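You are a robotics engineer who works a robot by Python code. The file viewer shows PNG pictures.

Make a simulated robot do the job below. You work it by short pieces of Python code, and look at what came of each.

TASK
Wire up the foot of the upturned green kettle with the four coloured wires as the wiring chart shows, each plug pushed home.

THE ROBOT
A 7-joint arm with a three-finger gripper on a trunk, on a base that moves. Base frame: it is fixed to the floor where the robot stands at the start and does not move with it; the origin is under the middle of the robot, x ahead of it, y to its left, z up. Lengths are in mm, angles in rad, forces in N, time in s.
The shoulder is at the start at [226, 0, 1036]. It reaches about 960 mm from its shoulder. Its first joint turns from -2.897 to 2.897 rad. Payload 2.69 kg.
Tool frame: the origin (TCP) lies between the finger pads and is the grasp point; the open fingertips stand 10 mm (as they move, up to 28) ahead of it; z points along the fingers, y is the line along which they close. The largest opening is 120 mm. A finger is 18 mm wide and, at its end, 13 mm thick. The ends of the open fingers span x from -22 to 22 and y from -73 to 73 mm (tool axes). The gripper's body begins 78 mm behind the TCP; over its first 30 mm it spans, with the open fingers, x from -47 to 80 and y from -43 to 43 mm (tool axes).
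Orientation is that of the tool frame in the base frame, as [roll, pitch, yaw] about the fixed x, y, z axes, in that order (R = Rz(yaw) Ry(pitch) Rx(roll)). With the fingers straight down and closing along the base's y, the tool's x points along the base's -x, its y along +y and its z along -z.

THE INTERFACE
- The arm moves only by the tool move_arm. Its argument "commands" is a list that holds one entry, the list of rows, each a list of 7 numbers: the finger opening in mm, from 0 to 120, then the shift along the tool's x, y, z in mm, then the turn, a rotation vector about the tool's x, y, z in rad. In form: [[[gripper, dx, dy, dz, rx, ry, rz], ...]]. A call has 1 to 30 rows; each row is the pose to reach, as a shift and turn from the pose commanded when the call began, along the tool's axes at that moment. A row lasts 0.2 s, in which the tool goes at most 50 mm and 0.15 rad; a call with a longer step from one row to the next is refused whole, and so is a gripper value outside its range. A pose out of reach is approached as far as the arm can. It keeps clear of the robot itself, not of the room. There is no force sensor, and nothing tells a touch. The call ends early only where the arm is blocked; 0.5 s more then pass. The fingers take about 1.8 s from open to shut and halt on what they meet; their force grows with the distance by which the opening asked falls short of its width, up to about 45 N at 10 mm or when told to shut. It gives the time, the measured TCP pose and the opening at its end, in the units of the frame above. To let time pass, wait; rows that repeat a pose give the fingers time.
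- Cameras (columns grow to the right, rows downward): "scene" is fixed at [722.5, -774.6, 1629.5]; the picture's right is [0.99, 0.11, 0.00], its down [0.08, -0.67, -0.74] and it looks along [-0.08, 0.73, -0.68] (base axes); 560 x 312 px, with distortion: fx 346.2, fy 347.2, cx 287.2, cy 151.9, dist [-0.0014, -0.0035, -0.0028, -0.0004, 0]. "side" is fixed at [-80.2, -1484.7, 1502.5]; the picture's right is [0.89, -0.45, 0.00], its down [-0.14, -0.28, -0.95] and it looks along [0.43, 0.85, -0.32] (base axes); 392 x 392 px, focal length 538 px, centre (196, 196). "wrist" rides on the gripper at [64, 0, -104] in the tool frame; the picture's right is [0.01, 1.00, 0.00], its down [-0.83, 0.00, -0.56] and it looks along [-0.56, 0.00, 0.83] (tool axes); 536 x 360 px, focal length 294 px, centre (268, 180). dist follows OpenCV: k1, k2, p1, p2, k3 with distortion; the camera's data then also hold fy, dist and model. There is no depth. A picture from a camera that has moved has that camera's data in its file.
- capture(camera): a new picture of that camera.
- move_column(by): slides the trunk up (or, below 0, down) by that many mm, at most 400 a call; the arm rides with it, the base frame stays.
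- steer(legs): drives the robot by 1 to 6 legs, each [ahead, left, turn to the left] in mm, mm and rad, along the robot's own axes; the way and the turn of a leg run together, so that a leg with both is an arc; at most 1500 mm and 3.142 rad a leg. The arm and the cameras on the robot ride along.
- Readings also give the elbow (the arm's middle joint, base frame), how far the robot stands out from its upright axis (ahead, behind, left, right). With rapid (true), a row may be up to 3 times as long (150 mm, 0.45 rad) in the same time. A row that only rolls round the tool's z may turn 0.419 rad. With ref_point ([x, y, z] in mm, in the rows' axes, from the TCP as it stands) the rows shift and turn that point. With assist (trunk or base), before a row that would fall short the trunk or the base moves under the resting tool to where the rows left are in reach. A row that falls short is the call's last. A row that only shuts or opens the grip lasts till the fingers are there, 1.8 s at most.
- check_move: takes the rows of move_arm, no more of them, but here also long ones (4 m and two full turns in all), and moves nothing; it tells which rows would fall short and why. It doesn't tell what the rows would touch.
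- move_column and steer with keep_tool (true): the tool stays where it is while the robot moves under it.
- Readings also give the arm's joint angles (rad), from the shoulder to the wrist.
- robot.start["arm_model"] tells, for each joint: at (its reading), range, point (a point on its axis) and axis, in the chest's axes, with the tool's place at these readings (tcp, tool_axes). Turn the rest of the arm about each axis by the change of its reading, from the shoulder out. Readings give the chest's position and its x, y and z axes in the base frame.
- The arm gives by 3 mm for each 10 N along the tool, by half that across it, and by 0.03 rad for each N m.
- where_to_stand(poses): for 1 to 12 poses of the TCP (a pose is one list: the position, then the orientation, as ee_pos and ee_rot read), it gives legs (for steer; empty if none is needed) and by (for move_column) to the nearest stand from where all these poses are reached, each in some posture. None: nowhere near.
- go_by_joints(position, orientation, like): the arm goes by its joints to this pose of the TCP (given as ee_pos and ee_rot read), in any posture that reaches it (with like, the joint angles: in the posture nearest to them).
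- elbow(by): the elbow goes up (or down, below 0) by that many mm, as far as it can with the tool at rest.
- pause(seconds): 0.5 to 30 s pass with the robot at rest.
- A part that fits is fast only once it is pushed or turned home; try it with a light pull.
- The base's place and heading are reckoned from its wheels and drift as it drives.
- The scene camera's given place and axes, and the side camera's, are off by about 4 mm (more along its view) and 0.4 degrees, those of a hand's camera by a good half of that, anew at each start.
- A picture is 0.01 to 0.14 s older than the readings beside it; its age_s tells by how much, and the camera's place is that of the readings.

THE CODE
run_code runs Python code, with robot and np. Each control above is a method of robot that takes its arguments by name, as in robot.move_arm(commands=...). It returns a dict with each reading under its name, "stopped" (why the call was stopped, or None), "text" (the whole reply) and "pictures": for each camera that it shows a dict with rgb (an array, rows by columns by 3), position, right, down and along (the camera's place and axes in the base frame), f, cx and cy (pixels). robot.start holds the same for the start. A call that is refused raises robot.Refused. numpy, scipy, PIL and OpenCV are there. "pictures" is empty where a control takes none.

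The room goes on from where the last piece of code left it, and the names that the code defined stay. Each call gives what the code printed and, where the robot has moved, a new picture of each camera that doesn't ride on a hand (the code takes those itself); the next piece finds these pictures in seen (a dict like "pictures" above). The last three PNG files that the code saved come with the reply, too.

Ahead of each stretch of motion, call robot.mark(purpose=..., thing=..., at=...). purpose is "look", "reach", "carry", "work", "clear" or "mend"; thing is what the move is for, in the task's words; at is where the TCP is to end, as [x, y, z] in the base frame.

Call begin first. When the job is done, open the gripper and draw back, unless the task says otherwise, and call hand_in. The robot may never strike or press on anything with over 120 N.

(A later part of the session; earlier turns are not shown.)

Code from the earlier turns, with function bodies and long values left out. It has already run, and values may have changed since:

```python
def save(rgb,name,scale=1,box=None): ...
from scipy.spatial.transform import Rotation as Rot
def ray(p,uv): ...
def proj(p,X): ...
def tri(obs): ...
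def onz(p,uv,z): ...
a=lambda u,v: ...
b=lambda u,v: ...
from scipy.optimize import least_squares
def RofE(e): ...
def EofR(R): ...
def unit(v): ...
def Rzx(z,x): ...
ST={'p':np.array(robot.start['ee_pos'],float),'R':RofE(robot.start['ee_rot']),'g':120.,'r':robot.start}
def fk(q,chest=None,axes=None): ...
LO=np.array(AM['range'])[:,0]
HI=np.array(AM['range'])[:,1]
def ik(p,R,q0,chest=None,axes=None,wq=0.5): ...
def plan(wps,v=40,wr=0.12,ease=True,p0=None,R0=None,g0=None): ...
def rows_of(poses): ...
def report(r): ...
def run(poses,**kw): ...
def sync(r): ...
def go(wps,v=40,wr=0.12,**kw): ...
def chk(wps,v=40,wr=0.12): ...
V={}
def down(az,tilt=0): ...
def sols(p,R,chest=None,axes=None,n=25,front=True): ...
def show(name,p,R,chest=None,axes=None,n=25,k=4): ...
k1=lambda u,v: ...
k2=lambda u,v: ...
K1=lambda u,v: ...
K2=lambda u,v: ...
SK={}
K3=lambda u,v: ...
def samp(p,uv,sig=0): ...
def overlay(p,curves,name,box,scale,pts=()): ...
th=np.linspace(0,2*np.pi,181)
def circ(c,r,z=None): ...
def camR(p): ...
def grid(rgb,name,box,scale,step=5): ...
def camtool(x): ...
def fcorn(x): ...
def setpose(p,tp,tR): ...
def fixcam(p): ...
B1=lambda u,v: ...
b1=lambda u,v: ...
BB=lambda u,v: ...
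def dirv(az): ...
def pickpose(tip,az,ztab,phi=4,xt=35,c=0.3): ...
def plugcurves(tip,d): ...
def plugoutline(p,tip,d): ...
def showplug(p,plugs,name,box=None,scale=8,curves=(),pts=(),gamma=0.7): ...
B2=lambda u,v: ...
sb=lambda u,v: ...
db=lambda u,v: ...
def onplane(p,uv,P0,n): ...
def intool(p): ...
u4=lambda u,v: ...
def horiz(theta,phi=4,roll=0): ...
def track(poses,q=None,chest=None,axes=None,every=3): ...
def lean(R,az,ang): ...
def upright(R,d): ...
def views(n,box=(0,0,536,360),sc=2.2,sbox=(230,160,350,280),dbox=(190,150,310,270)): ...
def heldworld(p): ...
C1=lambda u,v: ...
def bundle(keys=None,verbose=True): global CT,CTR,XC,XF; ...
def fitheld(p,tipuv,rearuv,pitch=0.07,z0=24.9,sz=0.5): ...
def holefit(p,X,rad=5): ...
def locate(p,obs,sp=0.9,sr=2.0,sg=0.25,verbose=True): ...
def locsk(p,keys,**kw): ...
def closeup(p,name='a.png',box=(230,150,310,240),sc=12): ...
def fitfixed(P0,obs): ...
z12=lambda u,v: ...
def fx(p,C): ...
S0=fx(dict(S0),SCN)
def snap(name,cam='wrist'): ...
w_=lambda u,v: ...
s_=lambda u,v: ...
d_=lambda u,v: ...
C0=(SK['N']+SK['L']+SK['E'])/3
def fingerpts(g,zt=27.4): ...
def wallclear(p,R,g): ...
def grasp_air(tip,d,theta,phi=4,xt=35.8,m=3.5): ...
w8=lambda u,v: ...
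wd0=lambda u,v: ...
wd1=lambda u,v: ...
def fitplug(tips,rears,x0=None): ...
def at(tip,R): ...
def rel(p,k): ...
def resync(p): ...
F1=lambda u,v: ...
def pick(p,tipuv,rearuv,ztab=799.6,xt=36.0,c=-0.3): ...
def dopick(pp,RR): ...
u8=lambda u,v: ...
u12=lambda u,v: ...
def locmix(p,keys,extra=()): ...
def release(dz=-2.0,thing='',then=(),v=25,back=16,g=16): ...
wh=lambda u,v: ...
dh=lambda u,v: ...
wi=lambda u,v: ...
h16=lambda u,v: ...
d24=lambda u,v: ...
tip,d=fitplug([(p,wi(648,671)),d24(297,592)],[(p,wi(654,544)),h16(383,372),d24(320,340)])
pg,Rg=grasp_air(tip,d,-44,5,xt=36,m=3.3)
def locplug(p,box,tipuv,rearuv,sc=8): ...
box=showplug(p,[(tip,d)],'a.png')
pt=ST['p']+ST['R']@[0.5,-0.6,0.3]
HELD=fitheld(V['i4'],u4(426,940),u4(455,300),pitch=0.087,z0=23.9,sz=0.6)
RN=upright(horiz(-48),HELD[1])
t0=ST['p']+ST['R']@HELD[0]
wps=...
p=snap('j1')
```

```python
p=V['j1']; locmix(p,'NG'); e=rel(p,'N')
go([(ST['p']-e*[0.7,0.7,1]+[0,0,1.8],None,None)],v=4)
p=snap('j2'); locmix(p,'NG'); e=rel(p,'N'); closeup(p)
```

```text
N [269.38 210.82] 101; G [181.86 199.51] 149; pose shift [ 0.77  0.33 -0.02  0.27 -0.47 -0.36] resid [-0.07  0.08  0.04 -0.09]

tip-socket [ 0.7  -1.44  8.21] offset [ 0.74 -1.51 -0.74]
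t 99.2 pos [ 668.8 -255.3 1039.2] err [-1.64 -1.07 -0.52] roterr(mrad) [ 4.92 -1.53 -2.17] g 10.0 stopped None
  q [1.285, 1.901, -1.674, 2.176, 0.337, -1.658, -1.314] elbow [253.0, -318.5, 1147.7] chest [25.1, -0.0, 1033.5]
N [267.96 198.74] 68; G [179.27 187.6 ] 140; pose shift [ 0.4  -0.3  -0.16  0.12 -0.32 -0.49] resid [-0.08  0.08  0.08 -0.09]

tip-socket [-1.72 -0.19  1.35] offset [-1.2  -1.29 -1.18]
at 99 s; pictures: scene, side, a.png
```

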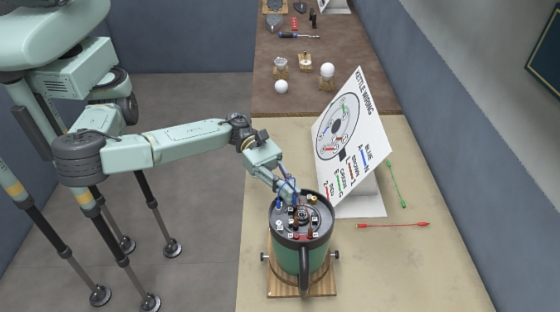

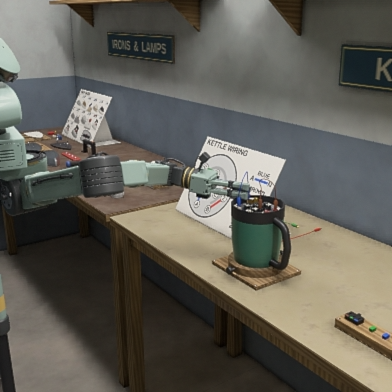

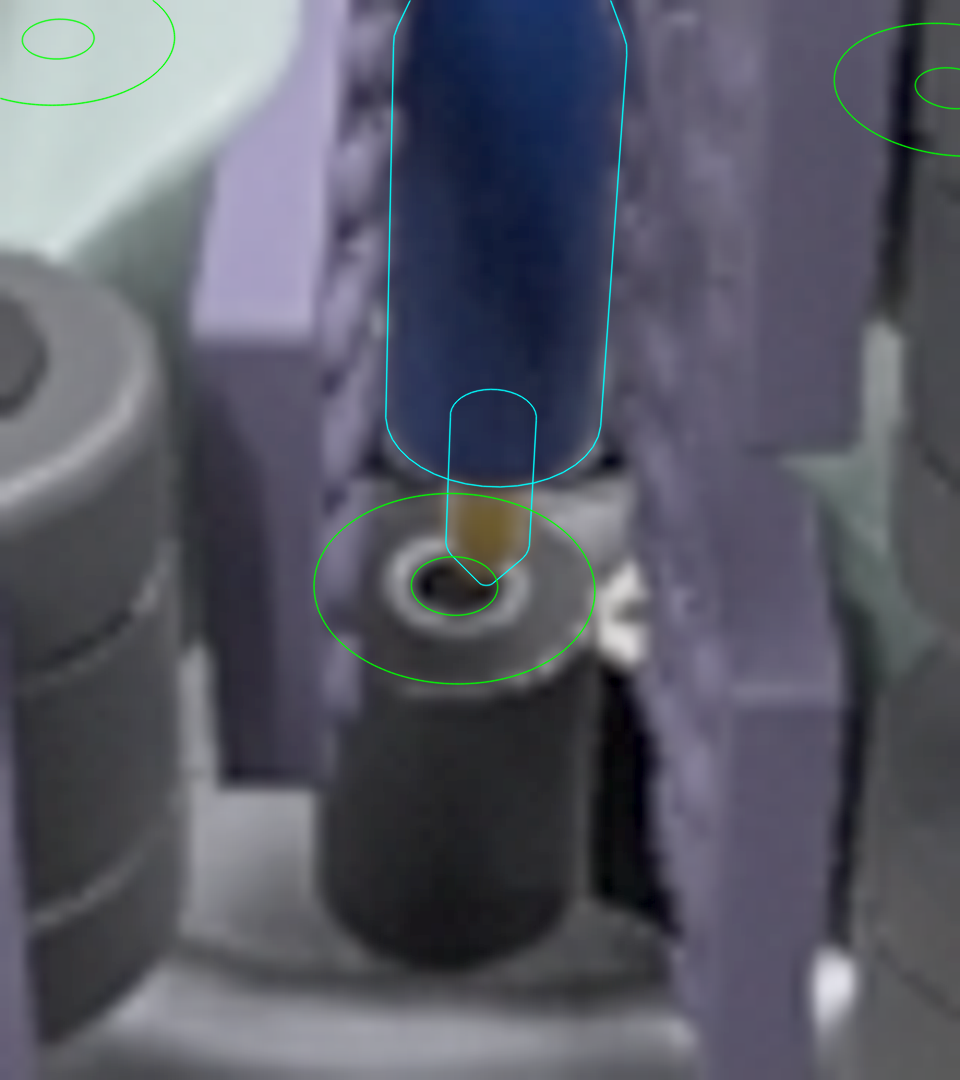

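```python
go([(ST['p']+[1.3,0.25,-0.3],None,None),(ST['p']+[1.3,0.25,-1.6],None,None)],v=1.5)
p=snap('j3'); locmix(p,'G'); e=rel(p,'N'); closeup(p)
```

```text
t 99.8 pos [ 669.1 -255.5 1035.9] err [-2.64 -1.52 -2.22] roterr(mrad) [ 3.9  -2.04 -3.14] g 10.0 stopped None
  q [1.281, 1.899, -1.677, 2.173, 0.333, -1.66, -1.314] elbow [257.1, -319.5, 1147.8] chest [25.1, -0.0, 1033.5]
G [179.8 186.5] 143; pose shift [ 0.86  0.27  0.8   0.09 -0.4   0.03] resid [-0.04 -0.04]

tip-socket [-0.94 -0.21  0.07] offset [-1.72 -1.57 -0.85]
at 100 s; pictures: scene, side, a.png
```

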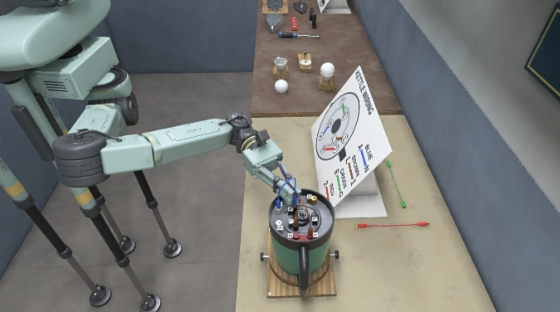

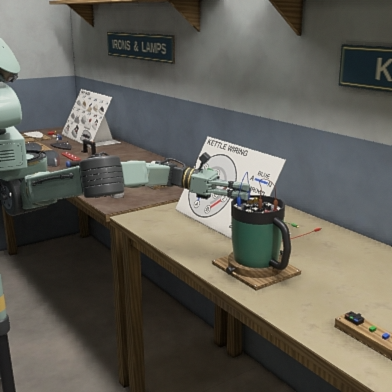

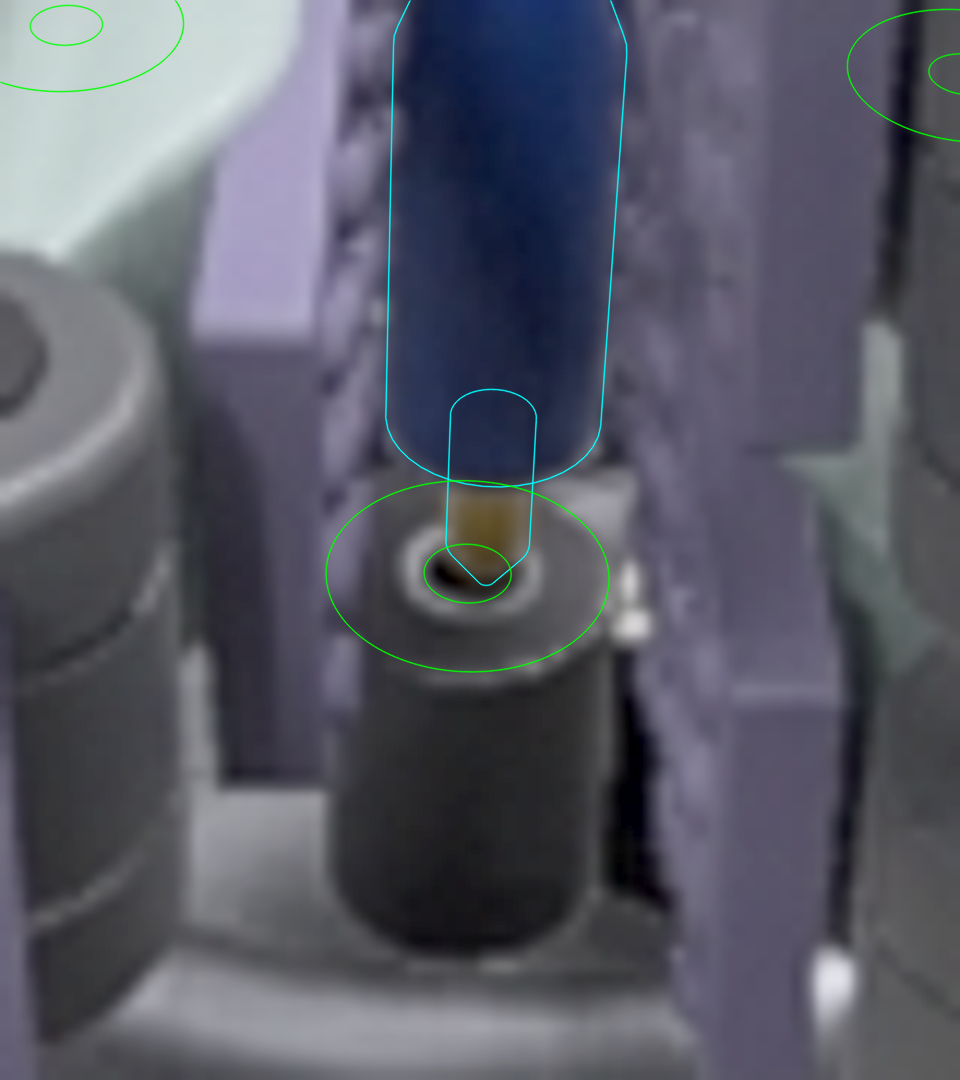

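```python
robot.mark(purpose='work',thing='blue plug into socket N',at=[float(x) for x in ST['p']+[0.8,0.2,-10]])
go([(ST['p']+[0.85,0.2,-0.8],None,None),(ST['p']+[0.85,0.2,-6.3],None,None)],v=2.0)
p=snap('j4'); locmix(p,'G'); e=rel(p,'N'); closeup(p,box=(230,120,310,220),sc=9)
```

```text
t 101.4 pos [ 669.  -254.5 1033. ] err [-3.59 -0.72  1.18] roterr(mrad) [-1.93 -6.58 -8.03] g 10.0 stopped None
  q [1.276, 1.892, -1.693, 2.175, 0.314, -1.667, -1.306] elbow [255.0, -319.5, 1141.6] chest [24.8, 0.1, 1033.6]
G [179.22 181.19] 147; pose shift [ 0.33  0.22  0.25  0.05 -0.13  0.05] resid [-0.02 -0.01]

tip-socket [-1.37  0.43 -3.33] offset [-3.12 -0.85  1.86]
at 101 s; pictures: scene, side, a.png
```

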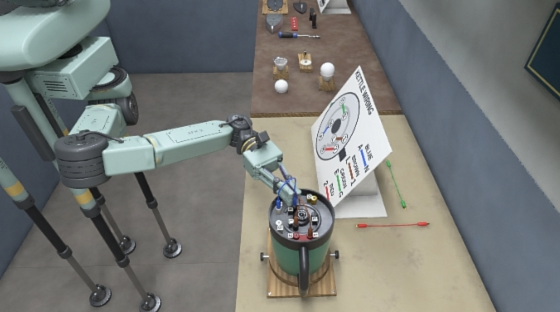

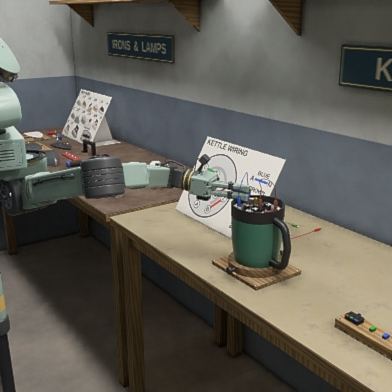

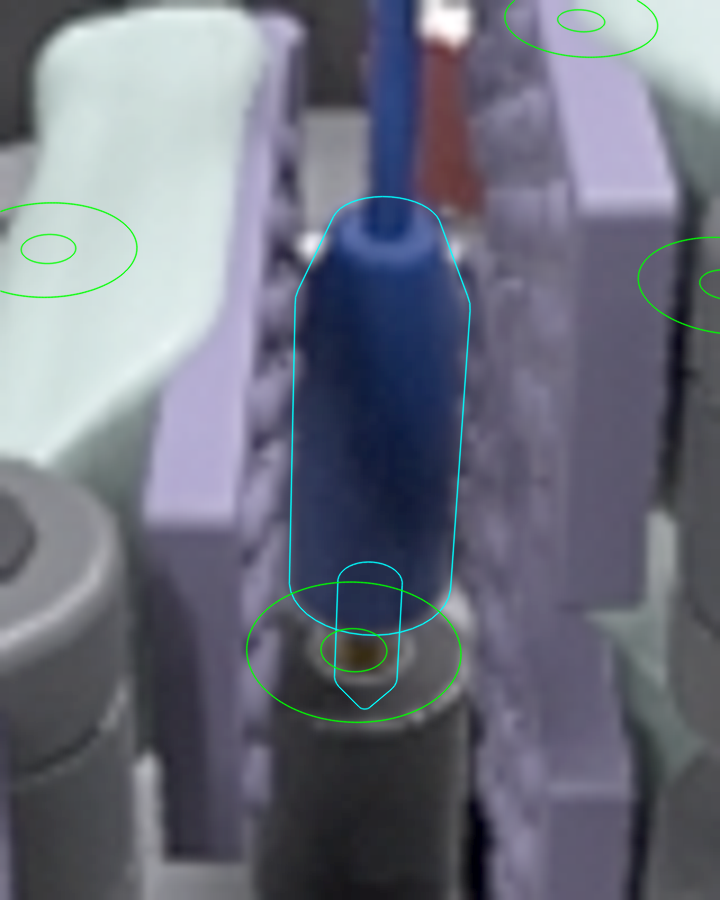

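```python
z0=ST['p']+[0.9,-0.2,0]
go([(z0+[0,0,-2],None,None),(z0+[0,0,-10.0],None,None)],v=2.0)
p=snap('j5'); locmix(p,'G'); e=rel(p,'N'); closeup(p,'a.png',box=(230,120,310,220),sc=8)
offz=(p['tp']-ST['p'])[2]
if e[2]<-9.2:
    go([(ST['p']+[0,0,offz+2.6],None,None)],v=2.6)
    p=snap('j6'); locmix(p,'G'); e=rel(p,'N'); closeup(p,'b.png',box=(230,120,310,220),sc=8)
```

```text
t 103.2 pos [ 670.8 -255.4 1027.5] err [-2.69 -1.42  5.68] roterr(mrad) [ -8.51 -13.07  -7.93] g 10.0 stopped None
  q [1.265, 1.88, -1.714, 2.168, 0.29, -1.674, -1.295] elbow [260.6, -318.1, 1138.9] chest [24.6, -0.2, 1034.8]
G [177.54 174.4 ] 146; pose shift [-0.36 -0.06 -0.4  -0.03  0.17  0.  ] resid [0.01 0.02]

tip-socket [ 0.24 -0.59 -9.59] offset [-2.67 -1.42  5.38]
t 104.5 pos [ 671.1 -255.7 1027.9] err [-2.39 -1.72 -1.9 ] roterr(mrad) [ 1.34 -1.55 -8.03] g 10.0 stopped None
  q [1.271, 1.883, -1.702, 2.169, 0.311, -1.667, -1.304] elbow [259.4, -323.4, 1139.0] chest [24.9, -0.2, 1033.1]
G [177.57 174.19] 135; pose shift [ 0.06 -0.03  0.09  0.   -0.03 -0.01] resid [-0. -0.]

tip-socket [ 0.16 -0.49 -9.52] offset [-2.29 -1.68 -2.17]
at 105 s; pictures: scene, side, a.png, b.png
```

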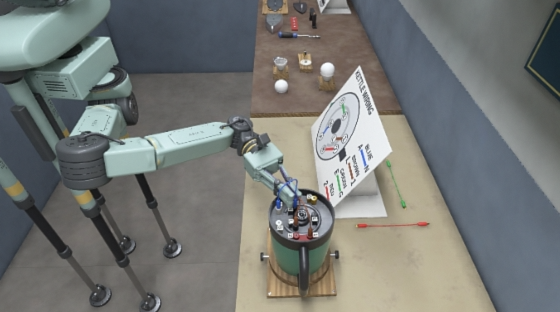

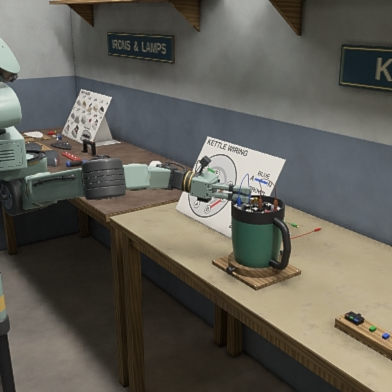

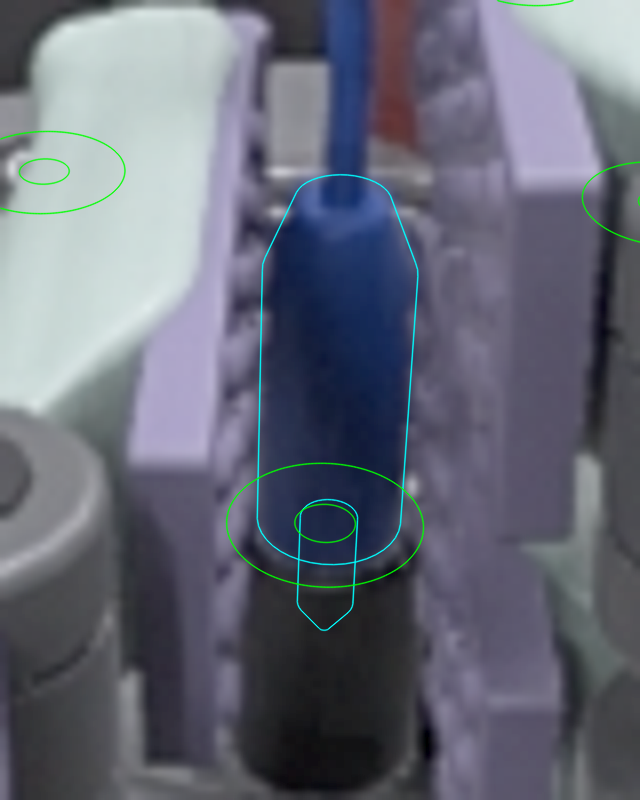

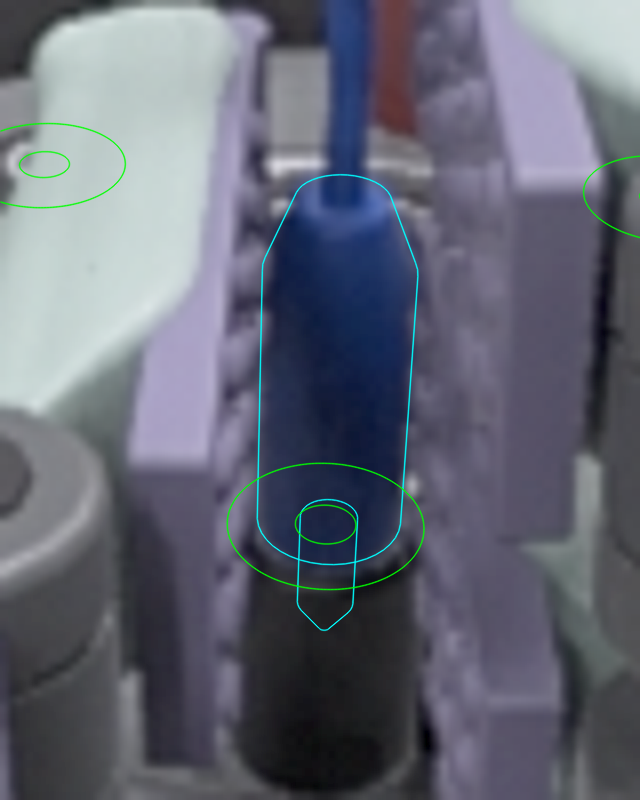

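```python
z=ST['R'][:,2]
ps=release(-1.8,'blue plug in socket N',[(ST['p']-z*58+[0,0,12],None,22)],v=16,back=14)
run(ps)
p=snap('j7'); grid(p['rgb'],'a.png',(60,0,480,320),2.8)
for uv in [(190,250),(145,246),(120,298),(170,305)]: print('foot',onz(S0,uv,15))
s=snap('j7s','scene'); dd_=snap('j7d','side')
grid(s['rgb'],'b.png',(0,0,280,312),3.5)
print('stand',[onz(S0,a(*uv)[1],800) for uv in [(786,832),(530,840),(738,722),(103,338),(28,1300),(870,322),(1098,810)]])
for k,uv in {'red1 tip':(629,879),'red2':(962,869),'red2 tip':(999,869),'green1':(792,568),'green2':(866,770),'green2 tip':(877,797)}.items(): print(k,onz(S0,a(*uv)[1],804.4))
```

```text
t 107.0 pos [ 634.7 -213.  1043.7] err [-0.21 -2.04 -3.06] roterr(mrad) [ 2.43  0.14 -2.04] g 21.5 stopped None
  q [1.262, 1.909, -1.625, 2.307, 0.382, -1.812, -1.299] elbow [261.2, -314.9, 1150.8] chest [25.2, -0.1, 1033.2]
foot [108.36 152.04  15.  ]
foot [-136.42  147.3    15.  ]
foot [-138.49 -135.48   15.  ]
foot [ 107.6  -139.65   15.  ]
stand [array([ 949.25, -122.73,  800.  ]), array([ 799.14, -145.66,  800.  ]), array([927.56, -40.21, 800.  ]), array([458.17, 303.09, 800.  ]), array([ 565.52, -441.16,  800.  ]), array([1065.06,  395.35,  800.  ]), array([1136.26,  -85.42,  800.  ])]
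red1 tip [ 855.39 -169.98  804.4 ]
red2 [1046.4  -141.39  804.4 ]
red2 tip [1067.63 -139.    804.4 ]
green1 [973.48  98.32 804.4 ]
green2 [1000.8   -73.76  804.4 ]
green2 tip [1004.67  -93.92  804.4 ]
at 107 s; pictures: scene, side, a.png, b.png
```

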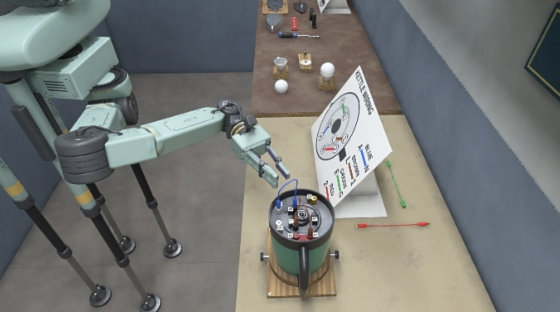

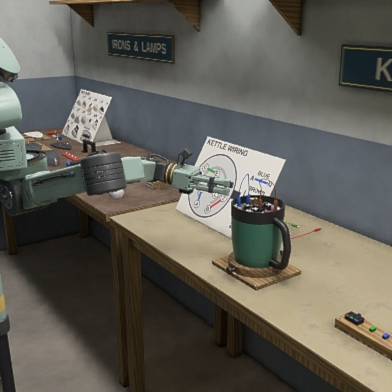

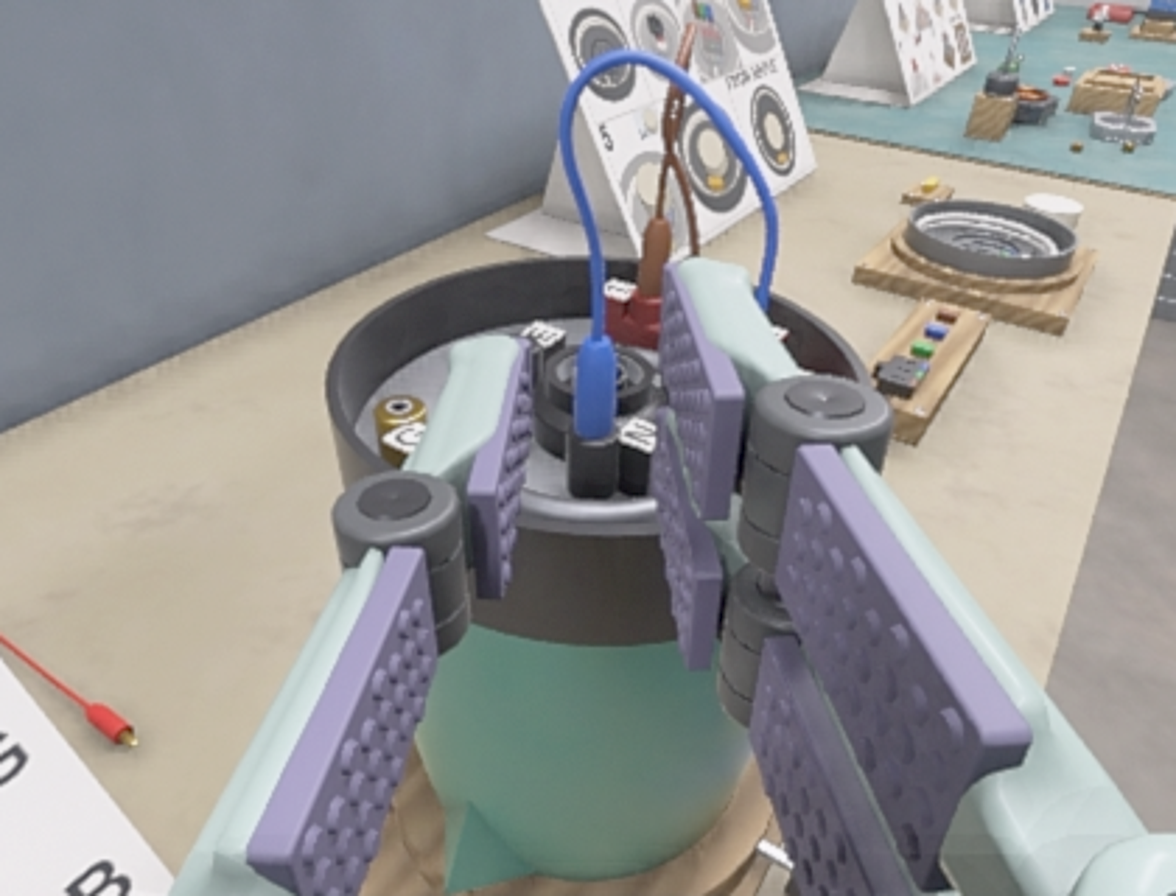

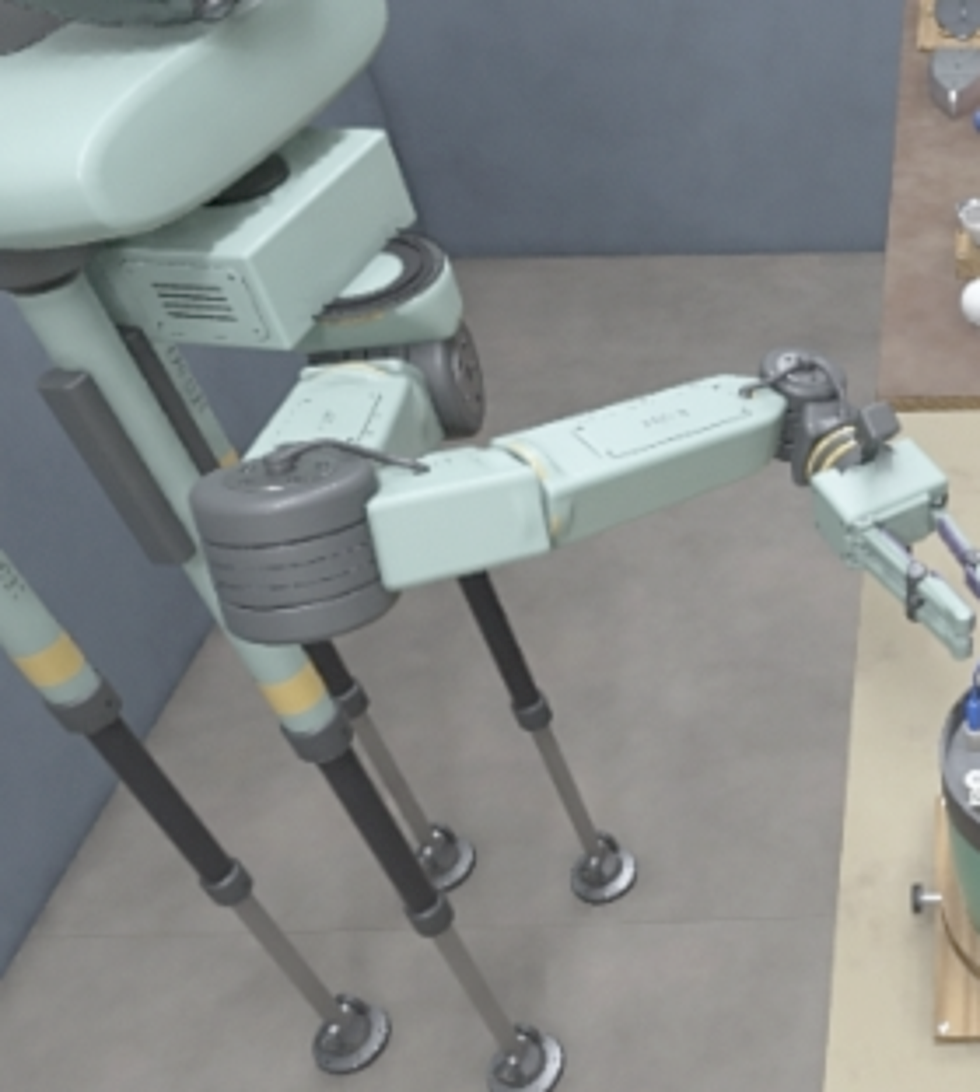

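```python
TR=np.array([907.8,-137.2,1068]); TL=np.array([846,282.5,1066.]); BR=np.array([768,-158,800.]); BL=np.array([706,262,800.])
uu,vv=np.meshgrid(np.linspace(0,1,43),np.linspace(0,1,31))
CH=(np.outer(((1-uu)*(1-vv)).ravel(),BR)+np.outer((uu*(1-vv)).ravel(),BL)+np.outer(((1-uu)*vv).ravel(),TR)+np.outer((uu*vv).ravel(),TL))
KT=np.concatenate([circ(C0,r,z)[::6] for r,z in [(75,1003),(75,950),(75,900),(62,1060),(55,1095),(25,1095)]]+[np.array([[716,-390,985],[720,-418,950],[720,-418,880]])])
def segd(P,a_,b_):
    ab=b_-a_; t=np.clip((P-a_)@ab/(ab@ab),0,1); return np.linalg.norm(P-a_-np.outer(t,ab),axis=1).min()
def armclear(q,chest=None,axes=None,hand=True):
    tcp,R,P=fk(q,chest,axes); out=[]
    for O in (CH,KT):
        c=[segd(O,P[1],P[3])-50,np.linalg.norm(O-P[3],axis=1).min()-68,segd(O,P[3],P[5])-42,np.linalg.norm(O-P[5],axis=1).min()-58]
        if hand: c+= [segd(O,P[5],tcp-R[:,2]*100)-55,np.linalg.norm(O-(tcp+R@[66,0,-108]),axis=1).min()-25]
        out.append(min(c))
    return out
def stand(x,y,h):
    A=np.array([[np.cos(h),np.sin(h),0],[-np.sin(h),np.cos(h),0],[0,0,1]]); return np.array([x,y,1036])+126*A[0],A
def iks(p,R,q0,q2,chest,axes):
    def f(x):
        a_,B,_=fk(x,chest,axes); return np.r_[a_-p,300*Rot.from_matrix(B@R.T).as_rotvec(),30*(x[1]-q2)]
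    s=least_squares(f,np.clip(q0,LO+.01,HI-.01),bounds=(LO,HI),max_nfev=60); return s.x,np.linalg.norm(s.fun[:6])
gtip=np.array([1004.7,-93.5,804.4]); rtip=np.array([1067,-139,804.4])
pG,RG=pickpose(gtip,-81,799.6,xt=36); pR,RRd=pickpose(rtip,8,799.6,xt=36)
for (x,y,h) in [(195,-100,0.1),(210,-220,0.14),(222,-320,0.14),(238,-420,0.14),(238,-420,0.4),(250,-520,0.3),(250,-520,0.6)]:
    ch,A=stand(x,y,h); print((x,y,h))
    for q2 in (1.8,2.1):
        q,e=iks(pG,RG,[0.5,q2,-1.3,1.3,1.8,-1.4,2.0],q2,ch,A); q_,e_=iks(pR,RRd,[0.5,q2,-1.3,1.3,1.8,-1.4,0.5],q2,ch,A)
        print('   green',np.round(q,2),'%.0f'%e,np.round(armclear(q,ch,A)),' red',np.round(q_,2),'%.0f'%e_,np.round(armclear(q_,ch,A)))
```

```text
(195, -100, 0.1)
   green [ 0.76  1.8  -1.75  1.48  1.76 -1.46  2.2 ] 0 [-30. -50.]  red [ 0.89  1.8  -1.78  1.39  1.81 -1.35  0.42] 0 [ 13. -50.]
   green [ 0.63  2.1  -2.16  1.48  2.15 -1.16  2.08] 0 [-4. 41.]  red [ 0.75  2.1  -2.24  1.39  2.27 -1.06  0.26] 0 [10. 36.]
(210, -220, 0.14)
   green [ 0.6   1.8  -1.76  1.47  1.77 -1.47  2.38] 0 [-28. -49.]  red [ 0.79  1.8  -1.76  1.47  1.78 -1.36  0.65] 0 [ 32. -48.]
   green [ 0.47  2.1  -2.17  1.47  2.17 -1.17  2.25] 0 [-1.  8.]  red [ 0.65  2.1  -2.17  1.47  2.19 -1.06  0.51] 0 [27.  5.]
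(222, -320, 0.14)
   green [ 0.38  1.8  -1.79  1.36  1.8  -1.47  2.49] 0 [-19. -44.]  red [ 0.61  1.8  -1.76  1.45  1.77 -1.37  0.81] 0 [ 43. -18.]
   green [ 0.22  2.1  -2.26  1.36  2.26 -1.17  2.34] 0 [  1. -11.]  red [ 0.47  2.1  -2.19  1.45  2.19 -1.07  0.67] 0 [37. -3.]
(238, -420, 0.14)
   green [ 0.12  1.8  -1.84  1.17  1.85 -1.47  2.55] 0 [-13. -37.]  red [ 0.39  1.8  -1.78  1.37  1.78 -1.37  0.94] 0 [48. 21.]
   green [-0.09  2.1  -2.48  1.17  2.46 -1.17  2.35] 0 [  0. -13.]  red [ 0.24  2.1  -2.26  1.37  2.25 -1.07  0.79] 0 [44. 15.]
(238, -420, 0.4)
   green [ 0.52  1.8  -1.82  1.26  1.83 -1.47  2.51] 0 [-18. -46.]  red [ 0.76  1.8  -1.78  1.39  1.78 -1.37  0.85] 0 [46. -1.]
   green [ 0.34  2.1  -2.37  1.26  2.35 -1.17  2.33] 0 [  0. -12.]  red [ 0.62  2.1  -2.23  1.39  2.23 -1.07  0.71] 0 [40.  3.]
(250, -520, 0.3)
   green [ 0.08  1.8  -1.94  0.95  1.93 -1.47  2.51] 0 [-17. -28.]  red [ 0.38  1.8  -1.82  1.23  1.82 -1.38  0.97] 0 [48. 47.]
   green [-0.11  2.02 -2.57  0.95  2.53 -1.25  2.34] 0 [ -9. -19.]  red [ 0.19  2.1  -2.4   1.23  2.38 -1.07  0.78] 0 [44. 32.]
(250, -520, 0.6)
   green [ 0.52  1.8  -1.9   1.03  1.9  -1.47  2.46] 0 [-23. -48.]  red [ 0.79  1.8  -1.82  1.24  1.82 -1.37  0.86] 0 [46. 17.]
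   green [ 0.31  2.06 -2.57  1.03  2.53 -1.21  2.26] 0 [ -7. -14.]  red [ 0.6   2.1  -2.39  1.24  2.38 -1.07  0.67] 0 [38. 13.]
at 107 s; pictures: none, as the robot has not moved
```

```python
q=np.array(ST['r']['joint angles']); tcp,R,P=fk(q); print(P)
def tube(p,a_,b_,r):
    n=unit(np.cross(b_-a_,a_-p['position'])); return [np.array([a_+n*r,b_+n*r]),np.array([a_-n*r,b_-n*r])]
def ball(p,c,r):
    v=unit(c-p['position']); e1=unit(np.cross(v,[0,0,1])); e2=np.cross(v,e1); return [c+r*(np.outer(np.cos(th),e1)+np.outer(np.sin(th),e2))]
for nm,p,box,sc in (('a.png',V['j7s'],(40,60,400,220),3.5),('b.png',V['j7d'],(0,120,300,240),4.2)):
    showplug(p,[],nm,box,sc,curves=tube(p,P[3],P[5],30)+tube(p,P[3],P[5],42)+ball(p,P[5],50)+ball(p,P[3],68)+tube(p,P[1],P[3],50)+[np.array([BR,TR,TL,BL,BR])])
```

```text
[[ 125.2    -0.21 1133.2 ]
 [ 125.2    -0.21 1033.2 ]
 [ 156.03  -97.27 1069.09]
 [ 261.75 -313.79 1150.86]
 [ 351.48 -236.62 1128.27]
 [ 478.14  -37.08 1064.37]
 [ 524.66  -89.03 1058.29]]
at 107 s; pictures: a.png, b.png
```

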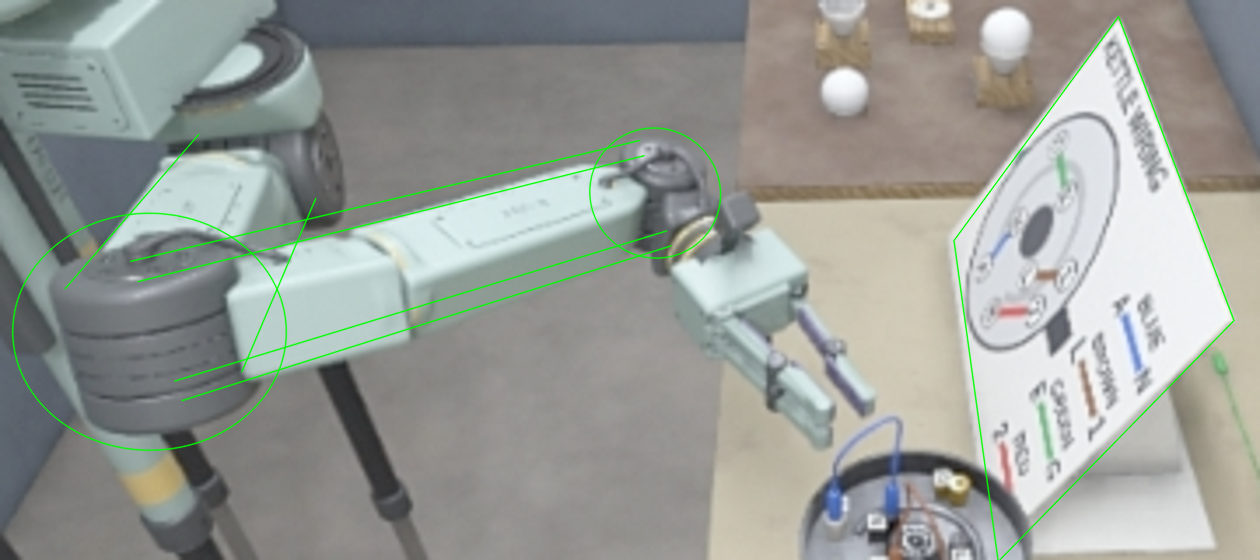

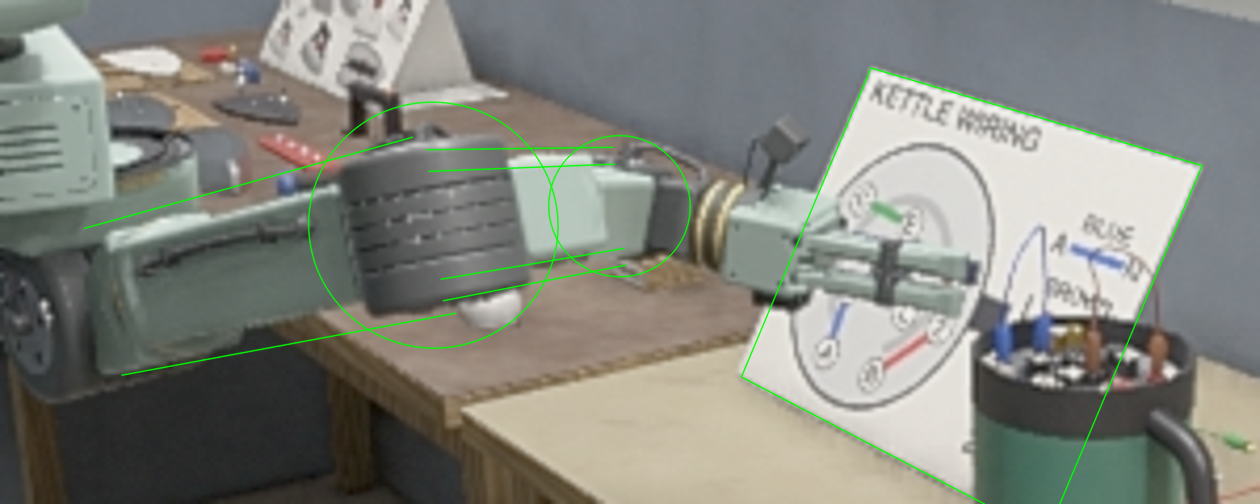

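```python
def armclear(q,chest=None,axes=None,detail=False):
    tcp,R,P=fk(q,chest,axes); out=[]
    for O in (CH,KT):
        c=[segd(O,P[1],P[3])-50,np.linalg.norm(O-P[3],axis=1).min()-66,segd(O,P[3],P[4])-48,segd(O,P[4],P[5])-38,np.linalg.norm(O-P[5],axis=1).min()-52,
           segd(O,P[5],tcp-R[:,2]*100)-55,np.linalg.norm(O-(tcp+R@[66,0,-108]),axis=1).min()-25]
        out.append(np.round(c) if detail else min(c))
    return out
def rolled(p,R,tip,az,rho):
    ax=dirv(az); Q=Rot.from_rotvec(ax*np.radians(rho)).as_matrix(); return tip+Q@(p-tip),Q@R
for rho in (0,-5):
    pq,Rq=rolled(*pickpose(gtip,-81,799.6,phi=2,xt=36),gtip,-81,rho); print('rho',rho,Rq[:,2])
    for (x,y,h) in [(195,-100,0.0),(203,-160,0.0),(210,-220,0.0),(210,-220,0.14),(218,-270,0.0),(218,-270,-0.15),(225,-320,0.0)]:
        ch,A=stand(x,y,h); q,e=iks(pq,Rq,[0.5,2.14,-2,1.3,2.1,-1.2,2.2],2.14,ch,A)
        print((x,y,h),np.round(q,2),'%.0f'%e,np.round(armclear(q,ch,A)),np.round(fk(q,ch,A)[2][3]))
```

```text
rho 0 [ 0.01 -0.03 -1.  ]
(195, -100, 0.0) [ 0.47  2.14 -2.24  1.48  2.26 -1.1   2.05] 0 [11. 49.] [ 714. -218. 1212.]
(203, -160, 0.0) [ 0.36  2.14 -2.24  1.48  2.26 -1.1   2.15] 0 [13. 27.] [ 733. -246. 1212.]
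(210, -220, 0.0) [ 0.23  2.14 -2.27  1.44  2.29 -1.1   2.23] 0 [15.  9.] [ 749. -267. 1211.]
(210, -220, 0.14) [ 0.45  2.14 -2.24  1.47  2.27 -1.1   2.19] 0 [14. 17.] [ 742. -258. 1212.]
(218, -270, 0.0) [ 0.11  2.14 -2.31  1.4   2.33 -1.11  2.28] 0 [17. -2.] [ 761. -280. 1210.]
(218, -270, -0.15) [-0.15  2.14 -2.4   1.32  2.41 -1.11  2.26] 0 [16. -2.] [ 759. -279. 1208.]
(225, -320, 0.0) [-0.03  2.14 -2.39  1.33  2.4  -1.11  2.3 ] 0 [17. -7.] [ 767. -288. 1208.]
rho -5 [-0.08 -0.05 -1.  ]
(195, -100, 0.0) [ 0.38  2.14 -2.35  1.37  2.39 -1.18  1.95] 0 [20. 57.] [ 724. -194. 1209.]
(203, -160, 0.0) [ 0.28  2.14 -2.35  1.37  2.4  -1.17  2.04] 0 [22. 32.] [ 740. -222. 1209.]
(210, -220, 0.0) [ 0.14  2.14 -2.39  1.33  2.45 -1.17  2.11] 0 [24. 12.] [ 753. -242. 1208.]
(210, -220, 0.14) [ 0.36  2.14 -2.36  1.36  2.41 -1.17  2.08] 0 [23. 21.] [ 748. -234. 1209.]
(218, -270, 0.0) [ 0.02  2.14 -2.45  1.28  2.51 -1.17  2.15] 0 [25. -1.] [ 762. -254. 1207.]
(218, -270, -0.15) [-0.26  2.14 -2.57  1.2   2.61 -1.18  2.12] 0 [24. -3.] [ 757. -251. 1204.]
(225, -320, 0.0) [-0.13  2.14 -2.56  1.21  2.61 -1.17  2.15] 0 [25. -7.] [ 765. -259. 1205.]
at 107 s; pictures: none, as the robot has not moved
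```

```python
X,e=tri([(V['c1'],(820/2.2,229/2.2)),(V['g1'],(935/2.2,121/2.2)),(V['e1'],(646/2.2,19/2.2)),a(813,508),b(681,197)]); print(X,e); TR=X
X,e=tri([(V['c1'],(535/2.2,104/2.2)),a(648,75),b(287,82)]); print(X,e); TL=X
print('bottom R',onz(V['b1'],(992/2.5,420/2.5),800),onz(V['h1'],(644/2.2,175/2.2),800))
CH=(np.outer(((1-uu)*(1-vv)).ravel(),BR)+np.outer((uu*(1-vv)).ravel(),BL)+np.outer(((1-uu)*vv).ravel(),TR)+np.outer((uu*vv).ravel(),TL))
wps=[((625,-195,1085),down(105,-45),22),((650,-160,1110),down(20,8),22)]
q=track(plan(wps,v=40,wr=0.14)); chk(wps,v=40,wr=0.14)
for t in np.linspace(0,1,5):
    ch,A=stand(-101+298*t,-110*t,0); print(np.round(fk(q,ch,A)[0]),armclear(q,ch,A))
```

```text
[ 909.26 -133.06 1065.02] [0.6, 1.6, 1.0, 0.6, 2.3]
[ 846.87  283.77 1064.39] [0.9, 0.6, 0.5]
bottom R [ 763.38 -156.58  800.  ] [ 764.21 -153.45  800.  ]
0 [1.25, 1.91, -1.59, 2.29, 0.44, -1.83, -1.31] err 0.0 elb [ 265. -312. 1151.]
3 [1.15, 1.86, -1.37, 2.1, 0.81, -2.0, -1.35] err 0.0 elb [ 297. -299. 1144.]
6 [1.08, 2.02, -1.35, 1.81, 1.29, -2.01, -1.26] err 0.0 elb [ 307. -267. 1195.]
9 [1.02, 2.07, -1.38, 1.61, 1.5, -2.01, -0.99] err 0.0 elb [ 318. -250. 1210.]
12 [0.99, 2.06, -1.36, 1.45, 1.66, -2.01, -0.7] err 0.0 elb [ 326. -244. 1209.]
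15 [1.0, 2.03, -1.3, 1.35, 1.77, -1.98, -0.39] err 0.0 elb [ 327. -250. 1200.]
18 [1.04, 1.98, -1.23, 1.33, 1.87, -1.9, -0.06] err 0.0 elb [ 317. -265. 1189.]
20 [1.07, 1.97, -1.2, 1.34, 1.9, -1.86, 0.07] err 0.0 elb [ 310. -272. 1184.]
every row is in reach
[ 650. -159. 1113.] [np.float64(255.80186233721383), np.float64(94.02973464135295)]
[ 724. -187. 1113.] [np.float64(198.20670333992), np.float64(71.71047657985703)]
[ 799. -214. 1113.] [np.float64(155.12456332810964), np.float64(75.10922762067264)]
[ 873. -242. 1113.] [np.float64(136.84376354572296), np.float64(89.48715451437488)]
[ 948. -269. 1113.] [np.float64(150.1066237568786), np.float64(52.26600773614466)]
at 107 s; pictures: scene, side
```

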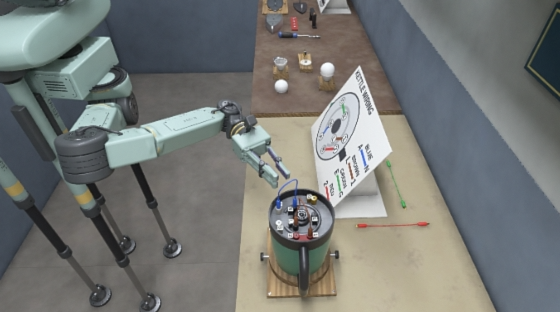

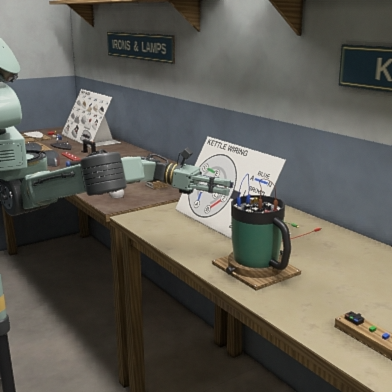

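```python
robot.mark(purpose='reach',thing='green wire, near plug',at=[float(x) for x in pG])
go(wps,v=40,wr=0.14)
r=robot.steer(legs=[[298,-108,0]]); print(r['text']); sync(r)
p=snap('m1'); showplug(p,[(gtip,dirv(-81)),(rtip,dirv(8))],'a.png',(0,0,536,360),2.3,curves=[np.array([BR,TR,TL])])
print(armclear(np.array(r['joint angles']),detail=True))
```

```text
t 111.5 pos [ 647.4 -163.6 1108.4] err [-2.6 -3.6 -1.6] roterr(mrad) [ 3.66 -5.45 -1.25] g 21.5 stopped None
  q [1.079, 1.939, -1.175, 1.36, 1.871, -1.869, 0.075] elbow [309.9, -276.6, 1178.4] chest [24.3, -0.2, 1035.6]
t: 113.9
ee_pos: [954.0, -273.6, 1109.8]
ee_rot: [3.14, 0.146, -2.794]
gripper_width: 21.5
joint angles: [1.077, 1.939, -1.175, 1.36, 1.871, -1.869, 0.073]
elbow: [615.6, -387.9, 1180.1]
trunk travel left (down, up): [-613.0, 0.0]
robot x, y, heading: [201.9, -112.6, -0.009]
stands out: [786.0, 306.0, 306.0, 343.0]
chest position: [330.5, -109.6, 1035.1]
chest axes: [[1.0, -0.0024, -0.0003], [0.0024, 1.0, 0.0001], [0.0003, -0.0001, 1.0]]
[array([324., 333., 304., 268., 263., 150., 196.]), array([ 43.,  43.,  61., 106., 243., 158., 137.])]
at 114 s; pictures: scene, side, a.png
```

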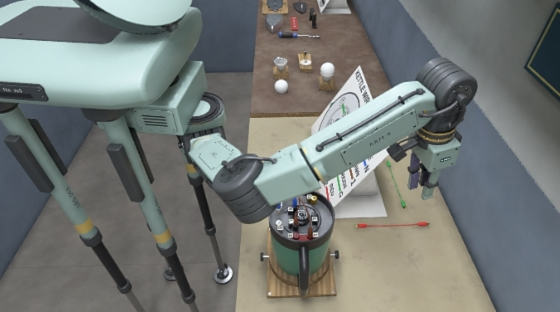

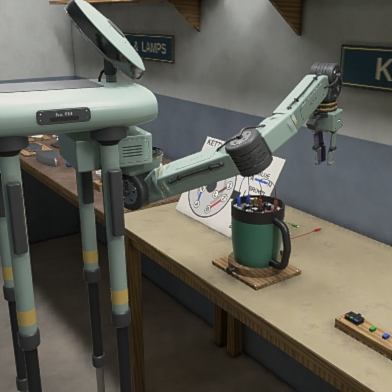

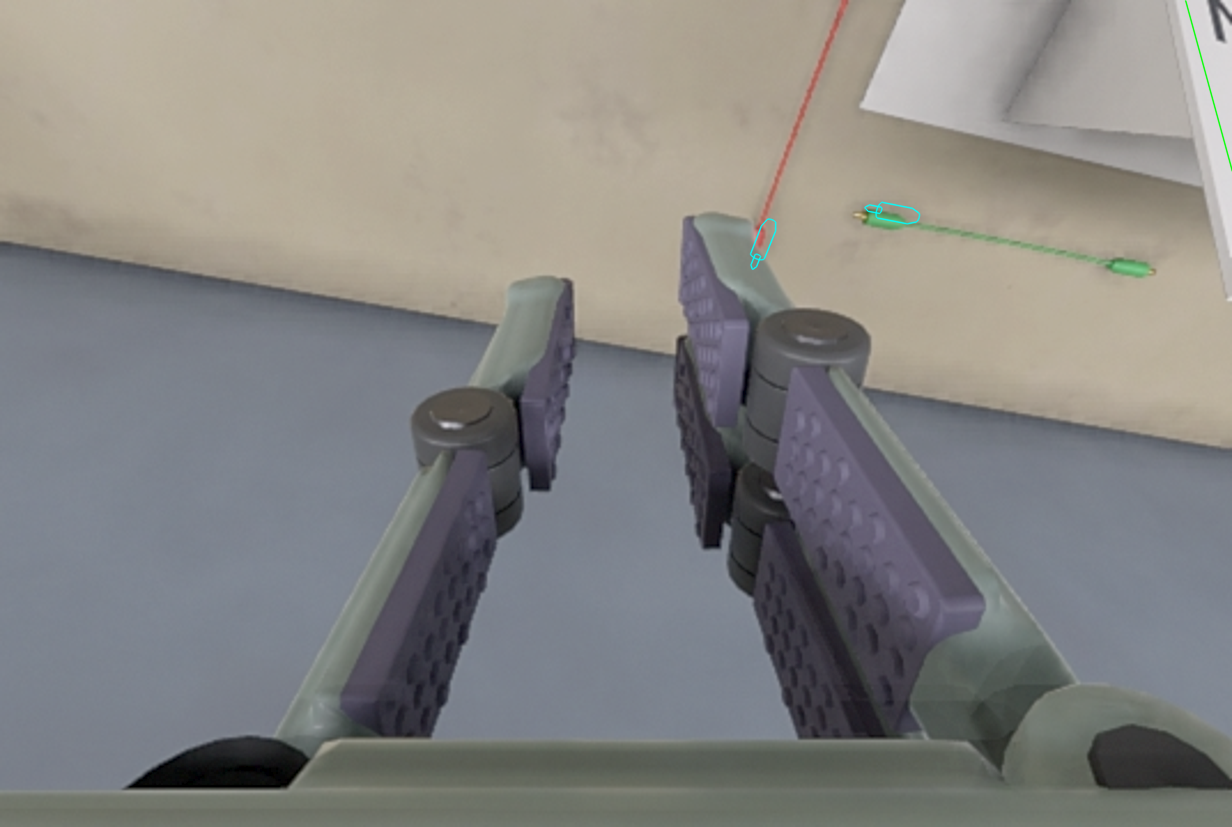

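```python
p=V['m1']; m1=lambda u,v:np.array([u,v])/2.3
print('corner',onz(p,m1(861,107),800),'g2',onz(p,m1(885,220),804.4),'g2tip',onz(p,m1(853,214),804.4),'g1',onz(p,m1(1131,268),804.4),'fold',onz(p,m1(1007,120),801))
print('map: corner 949.3,-122.7 g2 1000.8,-73.8 g1 973.5,98.3 fold 927.6,-40.2')
q=np.array(ST['r']['joint angles']); tcp,R,P=fk(q); print(tcp-p['tp'])
fp=[p['tp']+p['tR']@np.array([x,s*y,27.3]) for x,s in ((9,-1),(-9,-1),(22,1),(4,1),(-4,1),(-22,1)) for y in (10.7,23.7)]
s=snap('m1s','scene'); dd_=snap('m1d','side')
showplug(s,[],'a.png',(385,130,475,215),10,pts=fp); showplug(dd_,[],'b.png',(295,110,355,175),13,pts=fp)
```

```text
corner [ 955.6  -128.21  800.  ] g2 [1007.63  -77.26  804.4 ] g2tip [1011.09  -98.37  804.4 ] g1 [980.48  95.51 804.4 ] fold [932.78 -46.18 801.  ]
map: corner 949.3,-122.7 g2 1000.8,-73.8 g1 973.5,98.3 fold 927.6,-40.2
[-1.33  1.12 -1.04]
at 114 s; pictures: a.png, b.png
```

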